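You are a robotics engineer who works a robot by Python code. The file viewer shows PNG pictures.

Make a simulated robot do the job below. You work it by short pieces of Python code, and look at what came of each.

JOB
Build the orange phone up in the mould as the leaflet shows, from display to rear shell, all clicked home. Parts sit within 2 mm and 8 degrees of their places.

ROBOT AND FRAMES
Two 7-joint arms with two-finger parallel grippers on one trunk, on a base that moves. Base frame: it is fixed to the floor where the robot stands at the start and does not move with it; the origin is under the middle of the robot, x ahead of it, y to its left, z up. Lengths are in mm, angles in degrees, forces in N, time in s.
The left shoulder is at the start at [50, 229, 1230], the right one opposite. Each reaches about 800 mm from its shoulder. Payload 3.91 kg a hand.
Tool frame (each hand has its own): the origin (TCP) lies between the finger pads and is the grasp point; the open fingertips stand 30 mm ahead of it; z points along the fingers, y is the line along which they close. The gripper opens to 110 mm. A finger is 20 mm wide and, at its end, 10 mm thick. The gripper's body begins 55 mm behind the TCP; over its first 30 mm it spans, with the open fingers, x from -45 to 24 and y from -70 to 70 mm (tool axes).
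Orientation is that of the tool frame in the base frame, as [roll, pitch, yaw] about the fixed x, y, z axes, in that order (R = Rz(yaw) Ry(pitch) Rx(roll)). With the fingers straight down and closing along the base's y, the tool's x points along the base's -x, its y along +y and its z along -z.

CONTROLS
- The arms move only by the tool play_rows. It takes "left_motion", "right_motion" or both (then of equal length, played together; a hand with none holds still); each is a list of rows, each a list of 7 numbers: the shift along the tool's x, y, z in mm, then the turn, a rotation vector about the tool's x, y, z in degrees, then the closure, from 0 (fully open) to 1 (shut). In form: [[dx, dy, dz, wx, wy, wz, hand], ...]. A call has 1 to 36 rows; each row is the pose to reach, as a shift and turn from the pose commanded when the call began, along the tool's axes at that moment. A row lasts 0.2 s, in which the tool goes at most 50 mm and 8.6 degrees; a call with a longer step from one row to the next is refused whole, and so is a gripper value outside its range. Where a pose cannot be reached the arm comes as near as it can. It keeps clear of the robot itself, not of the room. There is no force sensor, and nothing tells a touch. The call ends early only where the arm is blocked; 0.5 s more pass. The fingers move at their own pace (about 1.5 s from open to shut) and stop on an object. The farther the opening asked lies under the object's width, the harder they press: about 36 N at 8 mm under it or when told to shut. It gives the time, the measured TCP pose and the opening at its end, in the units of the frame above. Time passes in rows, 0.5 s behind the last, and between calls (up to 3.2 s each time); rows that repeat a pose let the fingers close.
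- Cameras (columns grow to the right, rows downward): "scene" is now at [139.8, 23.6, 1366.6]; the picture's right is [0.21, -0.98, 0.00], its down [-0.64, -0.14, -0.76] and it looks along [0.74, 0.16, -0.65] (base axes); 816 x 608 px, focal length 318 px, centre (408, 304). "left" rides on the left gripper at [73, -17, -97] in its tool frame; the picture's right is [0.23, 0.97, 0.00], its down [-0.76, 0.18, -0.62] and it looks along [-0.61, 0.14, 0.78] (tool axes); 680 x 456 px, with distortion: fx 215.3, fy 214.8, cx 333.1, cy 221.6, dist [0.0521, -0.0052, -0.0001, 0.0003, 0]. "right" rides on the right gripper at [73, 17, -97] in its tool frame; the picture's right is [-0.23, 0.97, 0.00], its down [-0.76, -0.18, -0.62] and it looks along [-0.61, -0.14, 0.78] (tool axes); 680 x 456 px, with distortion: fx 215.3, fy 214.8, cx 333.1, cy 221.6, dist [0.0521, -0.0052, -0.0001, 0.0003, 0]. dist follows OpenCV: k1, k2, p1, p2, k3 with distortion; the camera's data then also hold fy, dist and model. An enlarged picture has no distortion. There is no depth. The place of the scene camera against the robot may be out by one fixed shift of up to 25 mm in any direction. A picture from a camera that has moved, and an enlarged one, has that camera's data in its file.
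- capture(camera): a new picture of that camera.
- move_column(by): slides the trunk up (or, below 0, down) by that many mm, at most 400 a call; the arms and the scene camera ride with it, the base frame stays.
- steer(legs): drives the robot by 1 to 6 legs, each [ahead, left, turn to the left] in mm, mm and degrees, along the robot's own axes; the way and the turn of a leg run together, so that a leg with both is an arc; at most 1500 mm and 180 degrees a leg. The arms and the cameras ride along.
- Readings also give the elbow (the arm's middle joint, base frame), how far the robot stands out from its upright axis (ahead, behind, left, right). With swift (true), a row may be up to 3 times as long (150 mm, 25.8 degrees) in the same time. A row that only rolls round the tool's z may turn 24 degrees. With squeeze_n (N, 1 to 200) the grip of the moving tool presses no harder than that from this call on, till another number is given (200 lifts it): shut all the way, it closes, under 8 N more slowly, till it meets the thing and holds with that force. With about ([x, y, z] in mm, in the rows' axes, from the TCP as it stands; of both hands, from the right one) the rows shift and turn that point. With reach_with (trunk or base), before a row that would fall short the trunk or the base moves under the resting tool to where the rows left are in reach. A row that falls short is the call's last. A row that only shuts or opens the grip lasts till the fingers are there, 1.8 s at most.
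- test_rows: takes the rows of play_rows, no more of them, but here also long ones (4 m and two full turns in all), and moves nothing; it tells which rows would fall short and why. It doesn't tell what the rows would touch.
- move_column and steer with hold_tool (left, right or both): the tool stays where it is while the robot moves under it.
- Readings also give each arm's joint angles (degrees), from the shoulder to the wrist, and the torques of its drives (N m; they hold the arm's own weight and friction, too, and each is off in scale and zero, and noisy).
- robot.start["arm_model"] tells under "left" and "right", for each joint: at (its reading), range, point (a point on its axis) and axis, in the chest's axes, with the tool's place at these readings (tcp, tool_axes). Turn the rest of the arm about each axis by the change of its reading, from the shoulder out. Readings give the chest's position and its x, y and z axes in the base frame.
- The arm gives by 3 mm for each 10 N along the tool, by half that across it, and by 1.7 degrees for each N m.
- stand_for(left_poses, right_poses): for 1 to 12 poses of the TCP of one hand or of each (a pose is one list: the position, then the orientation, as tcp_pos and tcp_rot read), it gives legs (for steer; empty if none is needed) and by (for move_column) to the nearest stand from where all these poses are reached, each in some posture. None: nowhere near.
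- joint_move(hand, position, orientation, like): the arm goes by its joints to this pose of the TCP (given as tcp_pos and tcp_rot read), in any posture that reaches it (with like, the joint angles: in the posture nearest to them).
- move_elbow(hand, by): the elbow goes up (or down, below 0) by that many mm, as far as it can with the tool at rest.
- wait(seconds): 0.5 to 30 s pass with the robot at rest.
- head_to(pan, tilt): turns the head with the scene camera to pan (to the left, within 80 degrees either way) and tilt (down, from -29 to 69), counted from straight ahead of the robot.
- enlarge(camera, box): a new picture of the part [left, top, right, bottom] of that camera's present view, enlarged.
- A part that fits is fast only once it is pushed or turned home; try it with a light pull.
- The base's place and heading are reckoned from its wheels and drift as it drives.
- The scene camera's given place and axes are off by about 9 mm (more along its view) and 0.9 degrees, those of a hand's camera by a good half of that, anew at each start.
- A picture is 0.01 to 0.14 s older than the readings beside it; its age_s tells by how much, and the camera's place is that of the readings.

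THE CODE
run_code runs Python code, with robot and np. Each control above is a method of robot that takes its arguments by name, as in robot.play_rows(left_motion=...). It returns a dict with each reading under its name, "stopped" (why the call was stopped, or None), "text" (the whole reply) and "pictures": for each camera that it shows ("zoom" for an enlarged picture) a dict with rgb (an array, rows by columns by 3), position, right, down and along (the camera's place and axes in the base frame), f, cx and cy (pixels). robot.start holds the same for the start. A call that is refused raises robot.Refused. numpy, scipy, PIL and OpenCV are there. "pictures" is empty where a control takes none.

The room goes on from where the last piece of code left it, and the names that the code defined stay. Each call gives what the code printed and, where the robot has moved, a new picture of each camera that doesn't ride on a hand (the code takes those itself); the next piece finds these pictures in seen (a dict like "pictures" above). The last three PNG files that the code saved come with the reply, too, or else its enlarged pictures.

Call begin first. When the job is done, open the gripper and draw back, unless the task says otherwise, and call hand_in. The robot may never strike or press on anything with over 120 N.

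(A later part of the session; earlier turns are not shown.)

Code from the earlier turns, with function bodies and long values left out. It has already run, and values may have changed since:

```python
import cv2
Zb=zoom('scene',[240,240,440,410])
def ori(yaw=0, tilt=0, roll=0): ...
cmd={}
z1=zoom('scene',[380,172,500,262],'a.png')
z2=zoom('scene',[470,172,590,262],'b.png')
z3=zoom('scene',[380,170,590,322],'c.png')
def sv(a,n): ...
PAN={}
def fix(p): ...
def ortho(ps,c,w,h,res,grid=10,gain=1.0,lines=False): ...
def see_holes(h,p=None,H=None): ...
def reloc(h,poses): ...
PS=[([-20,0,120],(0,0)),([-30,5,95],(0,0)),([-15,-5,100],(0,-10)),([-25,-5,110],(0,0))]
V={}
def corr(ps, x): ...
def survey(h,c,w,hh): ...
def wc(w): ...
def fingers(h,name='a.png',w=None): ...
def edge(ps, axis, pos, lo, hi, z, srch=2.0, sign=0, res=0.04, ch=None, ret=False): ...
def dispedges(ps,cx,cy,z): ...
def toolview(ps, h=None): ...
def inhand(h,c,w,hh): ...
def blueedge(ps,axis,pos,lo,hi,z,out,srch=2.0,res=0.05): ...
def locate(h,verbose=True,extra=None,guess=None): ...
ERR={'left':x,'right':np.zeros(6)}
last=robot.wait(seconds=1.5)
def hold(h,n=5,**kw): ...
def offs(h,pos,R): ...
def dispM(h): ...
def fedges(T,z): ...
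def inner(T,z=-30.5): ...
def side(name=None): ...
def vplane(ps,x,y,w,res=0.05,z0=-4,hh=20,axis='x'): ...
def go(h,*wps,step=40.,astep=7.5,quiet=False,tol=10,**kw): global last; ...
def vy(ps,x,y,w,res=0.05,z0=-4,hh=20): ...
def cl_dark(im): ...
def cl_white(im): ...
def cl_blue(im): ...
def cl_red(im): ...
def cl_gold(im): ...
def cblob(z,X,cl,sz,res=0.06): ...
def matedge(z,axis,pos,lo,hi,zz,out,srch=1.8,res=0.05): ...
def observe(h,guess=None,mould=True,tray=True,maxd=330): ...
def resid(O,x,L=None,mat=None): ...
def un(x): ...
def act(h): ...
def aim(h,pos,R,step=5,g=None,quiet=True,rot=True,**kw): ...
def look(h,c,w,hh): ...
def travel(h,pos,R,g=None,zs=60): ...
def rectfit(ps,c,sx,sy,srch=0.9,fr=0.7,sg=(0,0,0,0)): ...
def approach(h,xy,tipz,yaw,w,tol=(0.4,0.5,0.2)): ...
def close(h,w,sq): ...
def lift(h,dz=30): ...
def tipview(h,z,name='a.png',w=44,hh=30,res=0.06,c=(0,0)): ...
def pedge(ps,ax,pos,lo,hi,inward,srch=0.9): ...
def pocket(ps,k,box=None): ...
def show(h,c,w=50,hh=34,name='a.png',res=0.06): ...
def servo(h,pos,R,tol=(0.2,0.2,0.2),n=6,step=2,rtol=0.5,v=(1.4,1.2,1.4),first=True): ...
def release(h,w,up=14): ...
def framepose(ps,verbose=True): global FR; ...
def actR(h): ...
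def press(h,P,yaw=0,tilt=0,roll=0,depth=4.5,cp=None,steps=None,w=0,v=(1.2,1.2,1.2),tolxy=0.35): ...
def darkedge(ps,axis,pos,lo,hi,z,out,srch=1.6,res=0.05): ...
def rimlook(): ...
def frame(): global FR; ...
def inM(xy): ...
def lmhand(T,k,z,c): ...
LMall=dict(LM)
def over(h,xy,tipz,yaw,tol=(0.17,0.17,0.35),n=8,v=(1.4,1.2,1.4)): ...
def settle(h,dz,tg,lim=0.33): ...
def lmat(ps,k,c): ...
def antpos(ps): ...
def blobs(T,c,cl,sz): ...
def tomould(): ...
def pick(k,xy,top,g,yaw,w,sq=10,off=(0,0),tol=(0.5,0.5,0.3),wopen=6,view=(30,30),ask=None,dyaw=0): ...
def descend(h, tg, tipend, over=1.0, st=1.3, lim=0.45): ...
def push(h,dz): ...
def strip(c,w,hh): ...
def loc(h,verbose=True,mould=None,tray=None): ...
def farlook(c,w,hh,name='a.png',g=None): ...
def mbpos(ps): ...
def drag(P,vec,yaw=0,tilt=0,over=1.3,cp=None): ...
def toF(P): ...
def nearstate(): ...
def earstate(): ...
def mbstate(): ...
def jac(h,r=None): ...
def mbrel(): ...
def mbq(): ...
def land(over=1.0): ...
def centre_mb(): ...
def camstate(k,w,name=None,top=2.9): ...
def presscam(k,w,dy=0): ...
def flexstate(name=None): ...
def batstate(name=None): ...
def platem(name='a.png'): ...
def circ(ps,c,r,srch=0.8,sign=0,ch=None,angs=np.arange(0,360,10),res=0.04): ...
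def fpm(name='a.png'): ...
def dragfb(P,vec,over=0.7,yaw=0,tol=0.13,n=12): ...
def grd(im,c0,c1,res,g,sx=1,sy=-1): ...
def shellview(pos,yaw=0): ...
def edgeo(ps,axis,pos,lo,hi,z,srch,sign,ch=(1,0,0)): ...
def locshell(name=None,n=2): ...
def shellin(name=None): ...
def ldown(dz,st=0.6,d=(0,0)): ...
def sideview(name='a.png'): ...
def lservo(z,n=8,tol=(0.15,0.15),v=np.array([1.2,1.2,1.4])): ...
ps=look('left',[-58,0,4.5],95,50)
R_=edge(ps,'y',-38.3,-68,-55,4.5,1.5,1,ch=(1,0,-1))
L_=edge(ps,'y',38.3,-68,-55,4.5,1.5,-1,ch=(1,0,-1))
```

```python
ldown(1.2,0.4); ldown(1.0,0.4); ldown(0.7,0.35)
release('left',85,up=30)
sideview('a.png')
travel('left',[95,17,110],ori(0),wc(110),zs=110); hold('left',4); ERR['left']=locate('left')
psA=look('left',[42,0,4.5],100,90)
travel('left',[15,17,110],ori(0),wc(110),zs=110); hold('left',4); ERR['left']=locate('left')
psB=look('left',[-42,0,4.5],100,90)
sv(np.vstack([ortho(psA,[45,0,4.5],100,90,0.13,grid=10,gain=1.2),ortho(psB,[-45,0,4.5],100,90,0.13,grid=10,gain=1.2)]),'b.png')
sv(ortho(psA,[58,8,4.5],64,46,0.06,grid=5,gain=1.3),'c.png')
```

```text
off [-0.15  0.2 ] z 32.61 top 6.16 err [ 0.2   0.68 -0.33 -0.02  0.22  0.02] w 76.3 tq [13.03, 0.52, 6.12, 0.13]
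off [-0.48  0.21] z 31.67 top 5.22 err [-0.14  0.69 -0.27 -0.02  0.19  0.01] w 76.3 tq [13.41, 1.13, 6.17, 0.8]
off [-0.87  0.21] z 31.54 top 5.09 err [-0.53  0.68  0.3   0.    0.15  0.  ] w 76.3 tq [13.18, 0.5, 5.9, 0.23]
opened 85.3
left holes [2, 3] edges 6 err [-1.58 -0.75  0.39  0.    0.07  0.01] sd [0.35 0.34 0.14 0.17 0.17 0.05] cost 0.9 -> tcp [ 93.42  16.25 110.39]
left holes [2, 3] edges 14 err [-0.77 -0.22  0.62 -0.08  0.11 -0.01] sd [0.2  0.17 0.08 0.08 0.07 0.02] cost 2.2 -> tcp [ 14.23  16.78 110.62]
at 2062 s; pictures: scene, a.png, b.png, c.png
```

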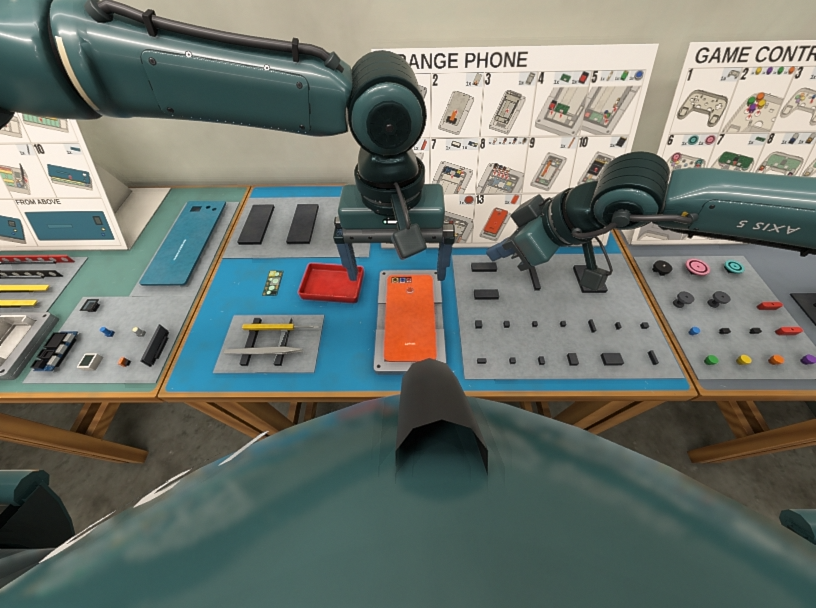

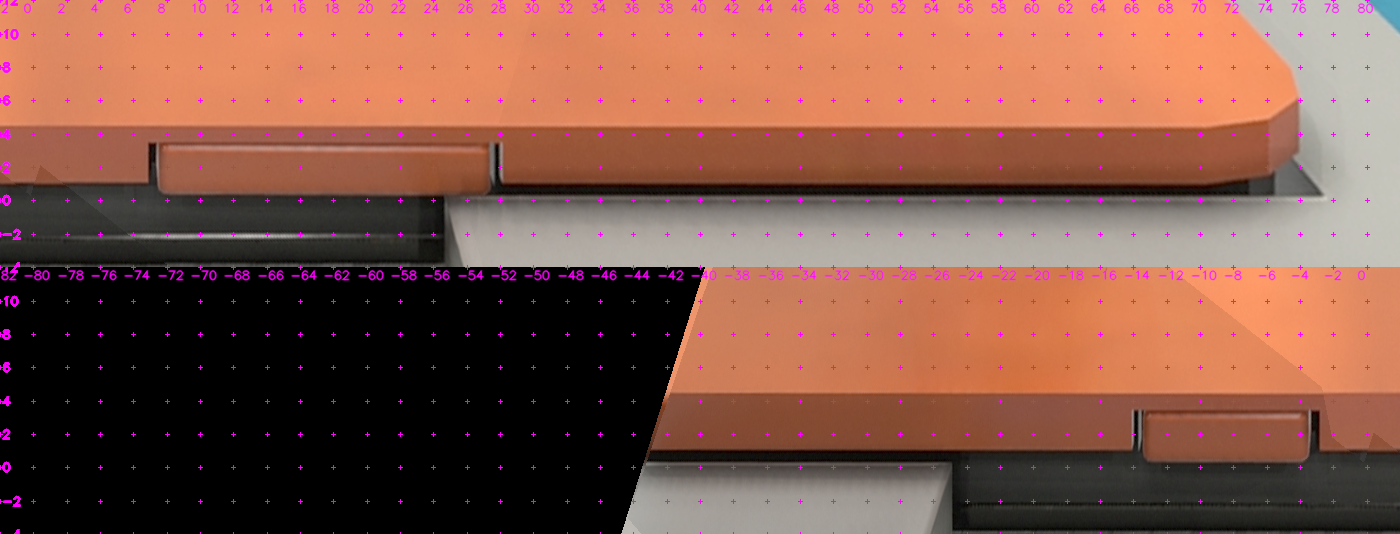

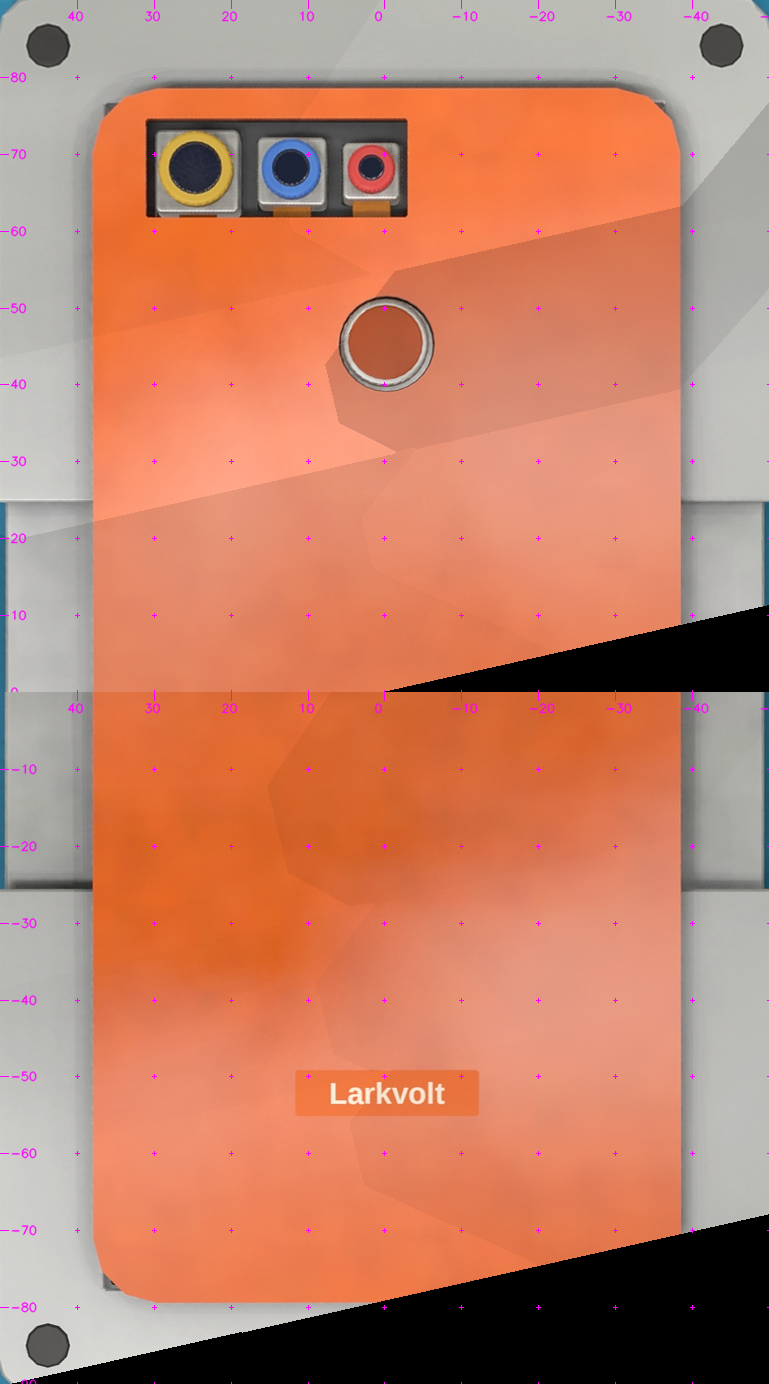

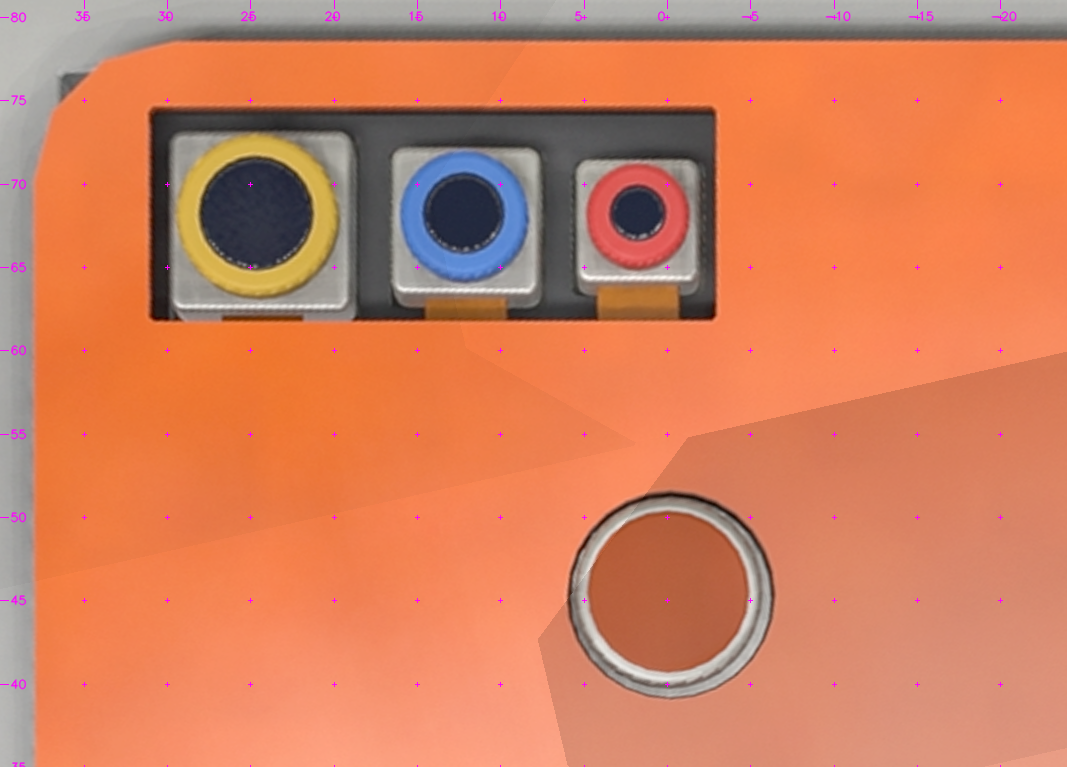

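```python
import os,glob
fs=sorted(os.listdir('.')); print(len(fs),[f for f in fs if not f[0].isdigit()][:80], fs[:20])
def ispics(v):
    return (isinstance(v,dict) and 'rgb' in v) or (isinstance(v,list) and len(v)>0 and isinstance(v[0],dict) and 'rgb' in v[0])
for k,v in list(globals().items()):
    if ispics(v):
        p_=v if isinstance(v,dict) else v[0]
        print(k,len(v) if isinstance(v,list) else 1,np.round(p_['position']),end=' | ')
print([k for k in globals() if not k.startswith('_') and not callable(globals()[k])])
```

```text
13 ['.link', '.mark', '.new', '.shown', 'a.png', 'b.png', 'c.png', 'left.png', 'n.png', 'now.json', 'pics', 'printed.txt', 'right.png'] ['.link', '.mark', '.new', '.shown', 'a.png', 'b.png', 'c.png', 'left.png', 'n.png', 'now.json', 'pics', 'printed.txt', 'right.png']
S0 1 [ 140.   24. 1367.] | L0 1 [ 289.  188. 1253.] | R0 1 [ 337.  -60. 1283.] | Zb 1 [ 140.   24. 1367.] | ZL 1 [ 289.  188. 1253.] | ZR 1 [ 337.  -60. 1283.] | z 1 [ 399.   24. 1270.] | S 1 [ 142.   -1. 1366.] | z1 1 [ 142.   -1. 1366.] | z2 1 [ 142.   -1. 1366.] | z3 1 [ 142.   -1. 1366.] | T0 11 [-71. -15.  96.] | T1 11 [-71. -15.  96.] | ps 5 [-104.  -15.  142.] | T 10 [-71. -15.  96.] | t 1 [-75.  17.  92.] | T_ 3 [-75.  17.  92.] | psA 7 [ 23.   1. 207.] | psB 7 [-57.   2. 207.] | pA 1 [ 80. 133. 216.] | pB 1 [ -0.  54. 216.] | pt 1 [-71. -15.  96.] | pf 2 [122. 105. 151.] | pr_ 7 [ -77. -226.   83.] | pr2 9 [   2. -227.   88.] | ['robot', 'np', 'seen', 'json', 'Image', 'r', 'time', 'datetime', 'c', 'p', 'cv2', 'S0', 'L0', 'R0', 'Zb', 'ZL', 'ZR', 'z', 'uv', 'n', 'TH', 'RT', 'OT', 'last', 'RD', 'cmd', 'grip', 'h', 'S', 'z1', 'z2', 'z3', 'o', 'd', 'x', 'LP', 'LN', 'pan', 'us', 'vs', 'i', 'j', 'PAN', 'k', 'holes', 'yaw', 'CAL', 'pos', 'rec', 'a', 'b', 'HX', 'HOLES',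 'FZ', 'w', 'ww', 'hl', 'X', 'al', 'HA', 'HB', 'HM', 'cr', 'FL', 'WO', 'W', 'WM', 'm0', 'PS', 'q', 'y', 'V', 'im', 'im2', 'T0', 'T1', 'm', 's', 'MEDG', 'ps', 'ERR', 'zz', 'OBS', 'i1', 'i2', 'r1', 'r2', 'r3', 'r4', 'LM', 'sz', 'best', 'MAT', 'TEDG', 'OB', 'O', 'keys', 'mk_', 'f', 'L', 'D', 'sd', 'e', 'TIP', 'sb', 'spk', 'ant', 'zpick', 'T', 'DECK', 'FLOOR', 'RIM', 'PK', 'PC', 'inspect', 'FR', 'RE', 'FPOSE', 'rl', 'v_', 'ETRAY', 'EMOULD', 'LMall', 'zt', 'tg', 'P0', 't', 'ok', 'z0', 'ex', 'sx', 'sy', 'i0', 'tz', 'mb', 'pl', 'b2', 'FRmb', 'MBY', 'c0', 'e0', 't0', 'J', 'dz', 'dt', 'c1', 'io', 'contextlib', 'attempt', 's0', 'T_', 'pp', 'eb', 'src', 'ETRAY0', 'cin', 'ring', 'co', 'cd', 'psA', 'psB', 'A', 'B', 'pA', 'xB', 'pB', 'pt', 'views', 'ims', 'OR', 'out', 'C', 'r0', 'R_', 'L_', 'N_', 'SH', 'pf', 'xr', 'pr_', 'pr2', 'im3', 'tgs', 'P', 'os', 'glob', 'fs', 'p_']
at 2062 s; pictures: none, as the robot has not moved
```

```python
def rs(a,w=800): return cv2.resize(np.ascontiguousarray(a),(w,int(a.shape[0]*w/a.shape[1])),interpolation=cv2.INTER_CUBIC)
sv(np.vstack([np.hstack([rs(z1['rgb']),rs(z2['rgb'])]),np.hstack([rs(z3['rgb']),rs(Zb['rgb'])])]),'a.png')
print(type(PS),len(PS),type(PAN),getattr(PAN,'shape',None),type(V),getattr(V,'shape',None))
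for nm in ('im2','i1','i2','r1','r2','r3','r4','pan','pl'):
    v=globals()[nm]; print(nm,type(v).__name__,getattr(v,'shape',None))
print(LMall)
```

```text
<class 'list'> 4 <class 'dict'> None <class 'dict'> None
im2 ndarray (400, 1400, 3)
i1 ndarray (667, 300, 3)
i2 ndarray (667, 300, 3)
r1 ndarray (400, 1480, 3)
r2 ndarray (400, 1480, 3)
r3 ndarray (267, 1480, 3)
r4 ndarray (267, 1480, 3)
pan dict None
pl dict None
{'ear': [array([ -74.57, -104.44,   -0.12]), <function <lambda> at 0x7f275c643420>, (4, 12)], 'vib': [array([ -74.59, -149.18,   -0.29]), <function cl_blue at 0x7f275c59a2a0>, (6.2, 6.2)], 'jack': [array([ -69.85, -190.95,    1.08]), <function cl_gold at 0x7f275c59ac00>, (2.6, 5.8)], 'spk': [array([ -75.56, -236.7 ,    0.99]), <function cl_red at 0x7f275c5994e0>, (11, 10)], 'ant1': [array([ -63.6 , -353.06,   -0.01]), <function cl_gold at 0x7f275c59ac00>, (5.8, 3.1)], 'ant2': [array([ -77.51, -353.05,    0.03]), <function cl_gold at 0x7f275c59ac00>, (5.8, 3.1)], 'camY': [array([ -12.88, -107.42,    2.67]), <function cl_dark at 0x7f275c59ad40>, (6.6, 6.6)], 'camB': [array([ -12.88, -151.19,    2.67]), <function cl_dark at 0x7f275c59ad40>, (4.8, 4.8)], 'camR': [array([ -12.88, -194.95,    2.65]), <function cl_dark at 0x7f275c59ad40>, (3.2, 3.2)], 'fp': [array([ -16.89, -362.97,   -1.32]), <function cl_red at 0x7f275c5994e0>, (9.5, 9.5)], 'mbY': [array([  50.27, -147.18,   -2.11]), <function cl_gold at 0x7f275c59ac00>, (10.7, 11.8)], 'plate': [array([ 104.92, -112.36,   -2.95]), <function cl_dark at 0x7f275c59ad40>, (14.6, 13.6)]}
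at 2062 s; pictures: a.png
```

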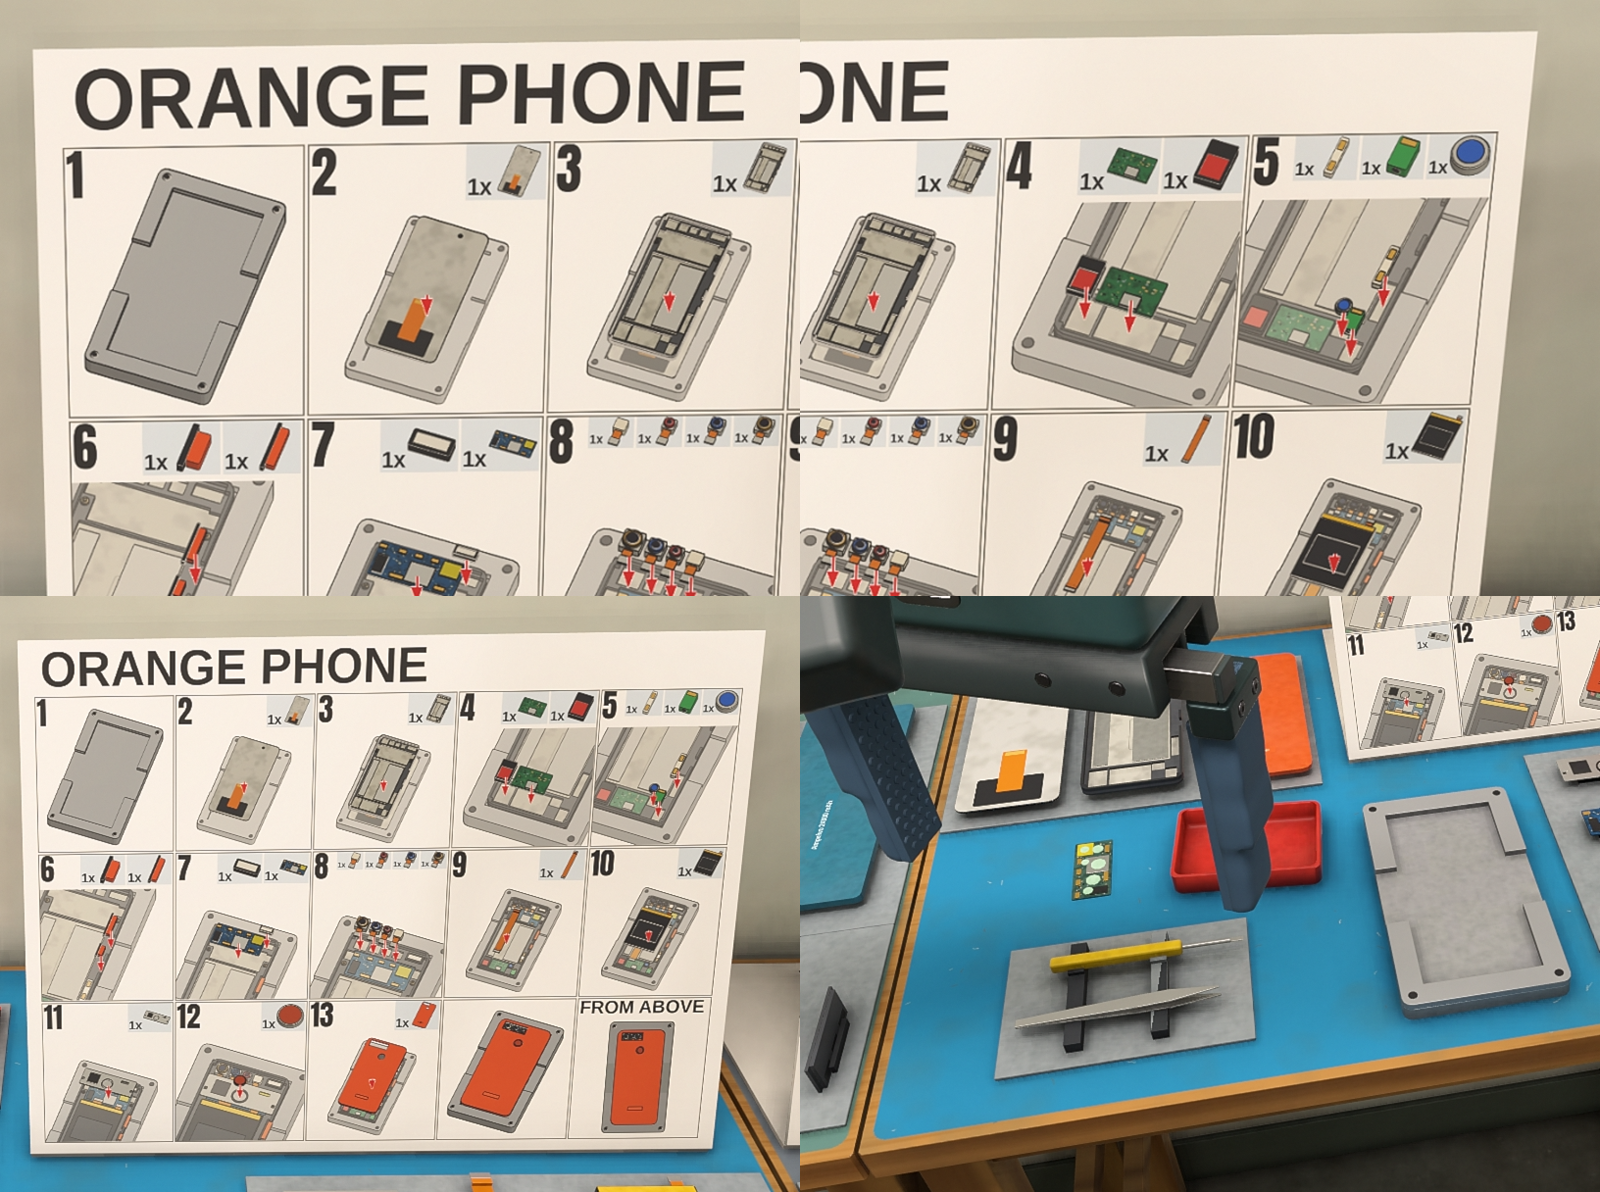

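```python
go('left',([15,17,170],None,None,15),([-20,230,190],ori(0),0.0,25))
p=cmd['right'][0]
go('right',(p+[-20,-20,60],None,None,12),([-10,-220,150],ori(25,15),None,20),([-20,-240,190],ori(0),0.0,20)); hold('right',6)
print(last['left_grip_width'],last['right_grip_width'])
sv(robot.enlarge(camera='scene',box=[345,255,485,385])['pictures']['zoom']['rgb'],'a.png')
sv(robot.enlarge(camera='scene',box=[160,170,440,400])['pictures']['zoom']['rgb'],'b.png')
sv(robot.enlarge(camera='scene',box=[430,200,730,410])['pictures']['zoom']['rgb'],'c.png')
```

```text
left cmd [-20. 230. 190.] meas-cmd [ 1.4  -1.65  0.4 ] rot [-0.2   0.1  -0.22] w 110.1 t 2065.1
right cmd [ -20. -240.  190.] meas-cmd [-0.46  0.46 -1.  ] rot [ 0.2  -0.3  -0.42] w 106.4 t 2068.9
110.1 109.8
at 2070 s; pictures: scene, a.png, b.png, c.png
```

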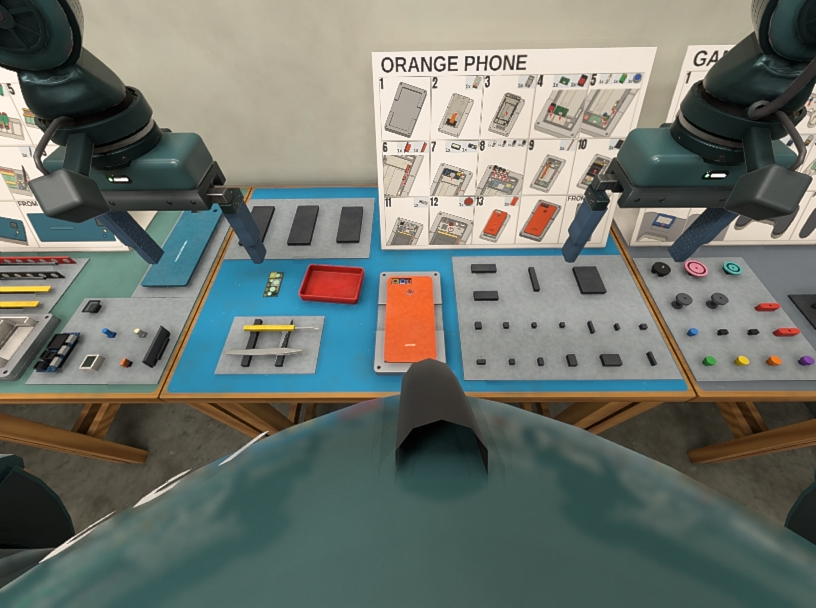

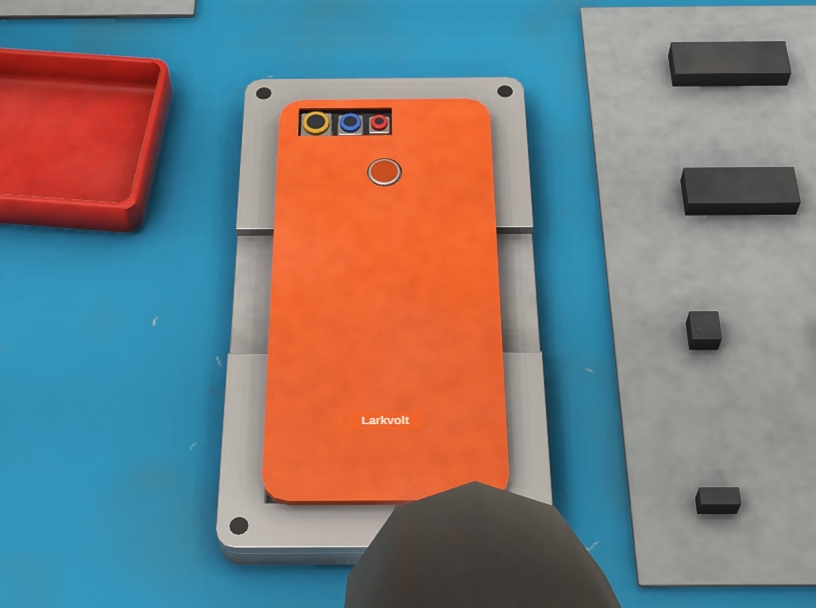

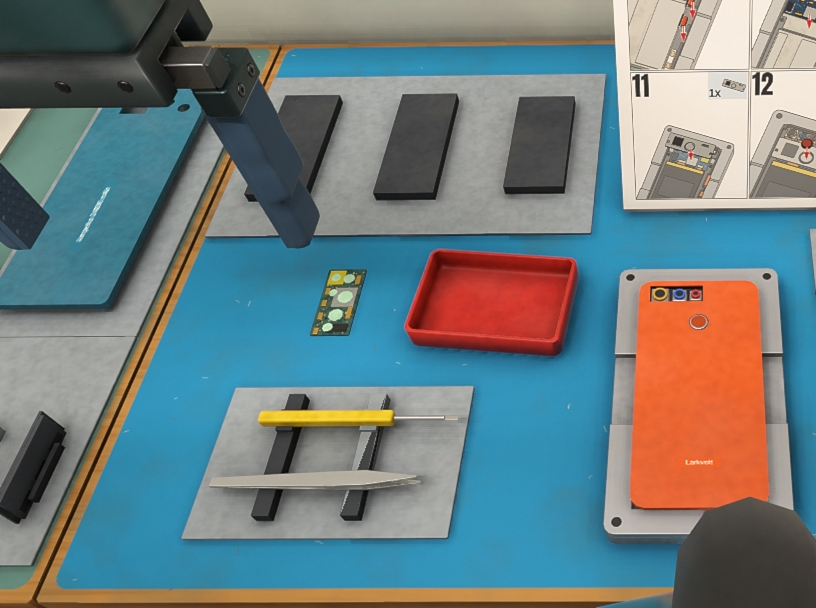

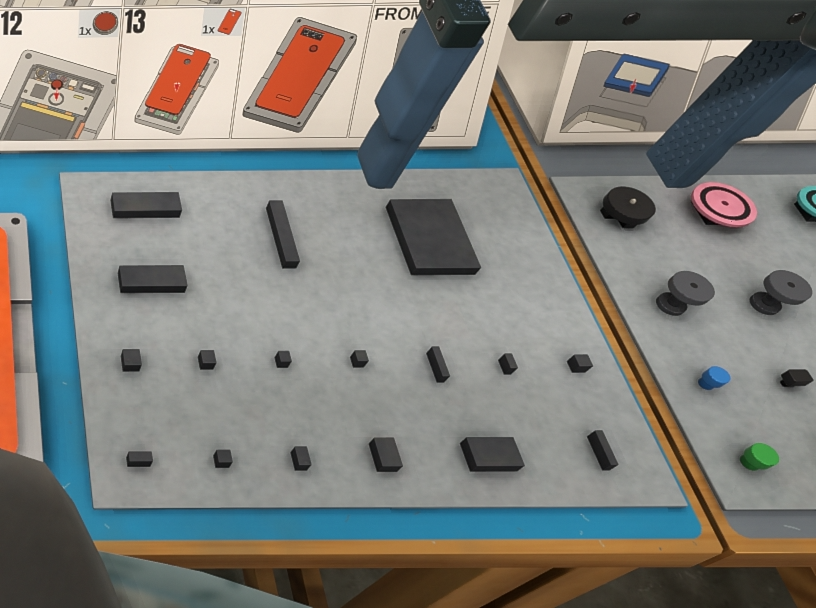

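Request:
hand_in()

```text
Handed in.
```

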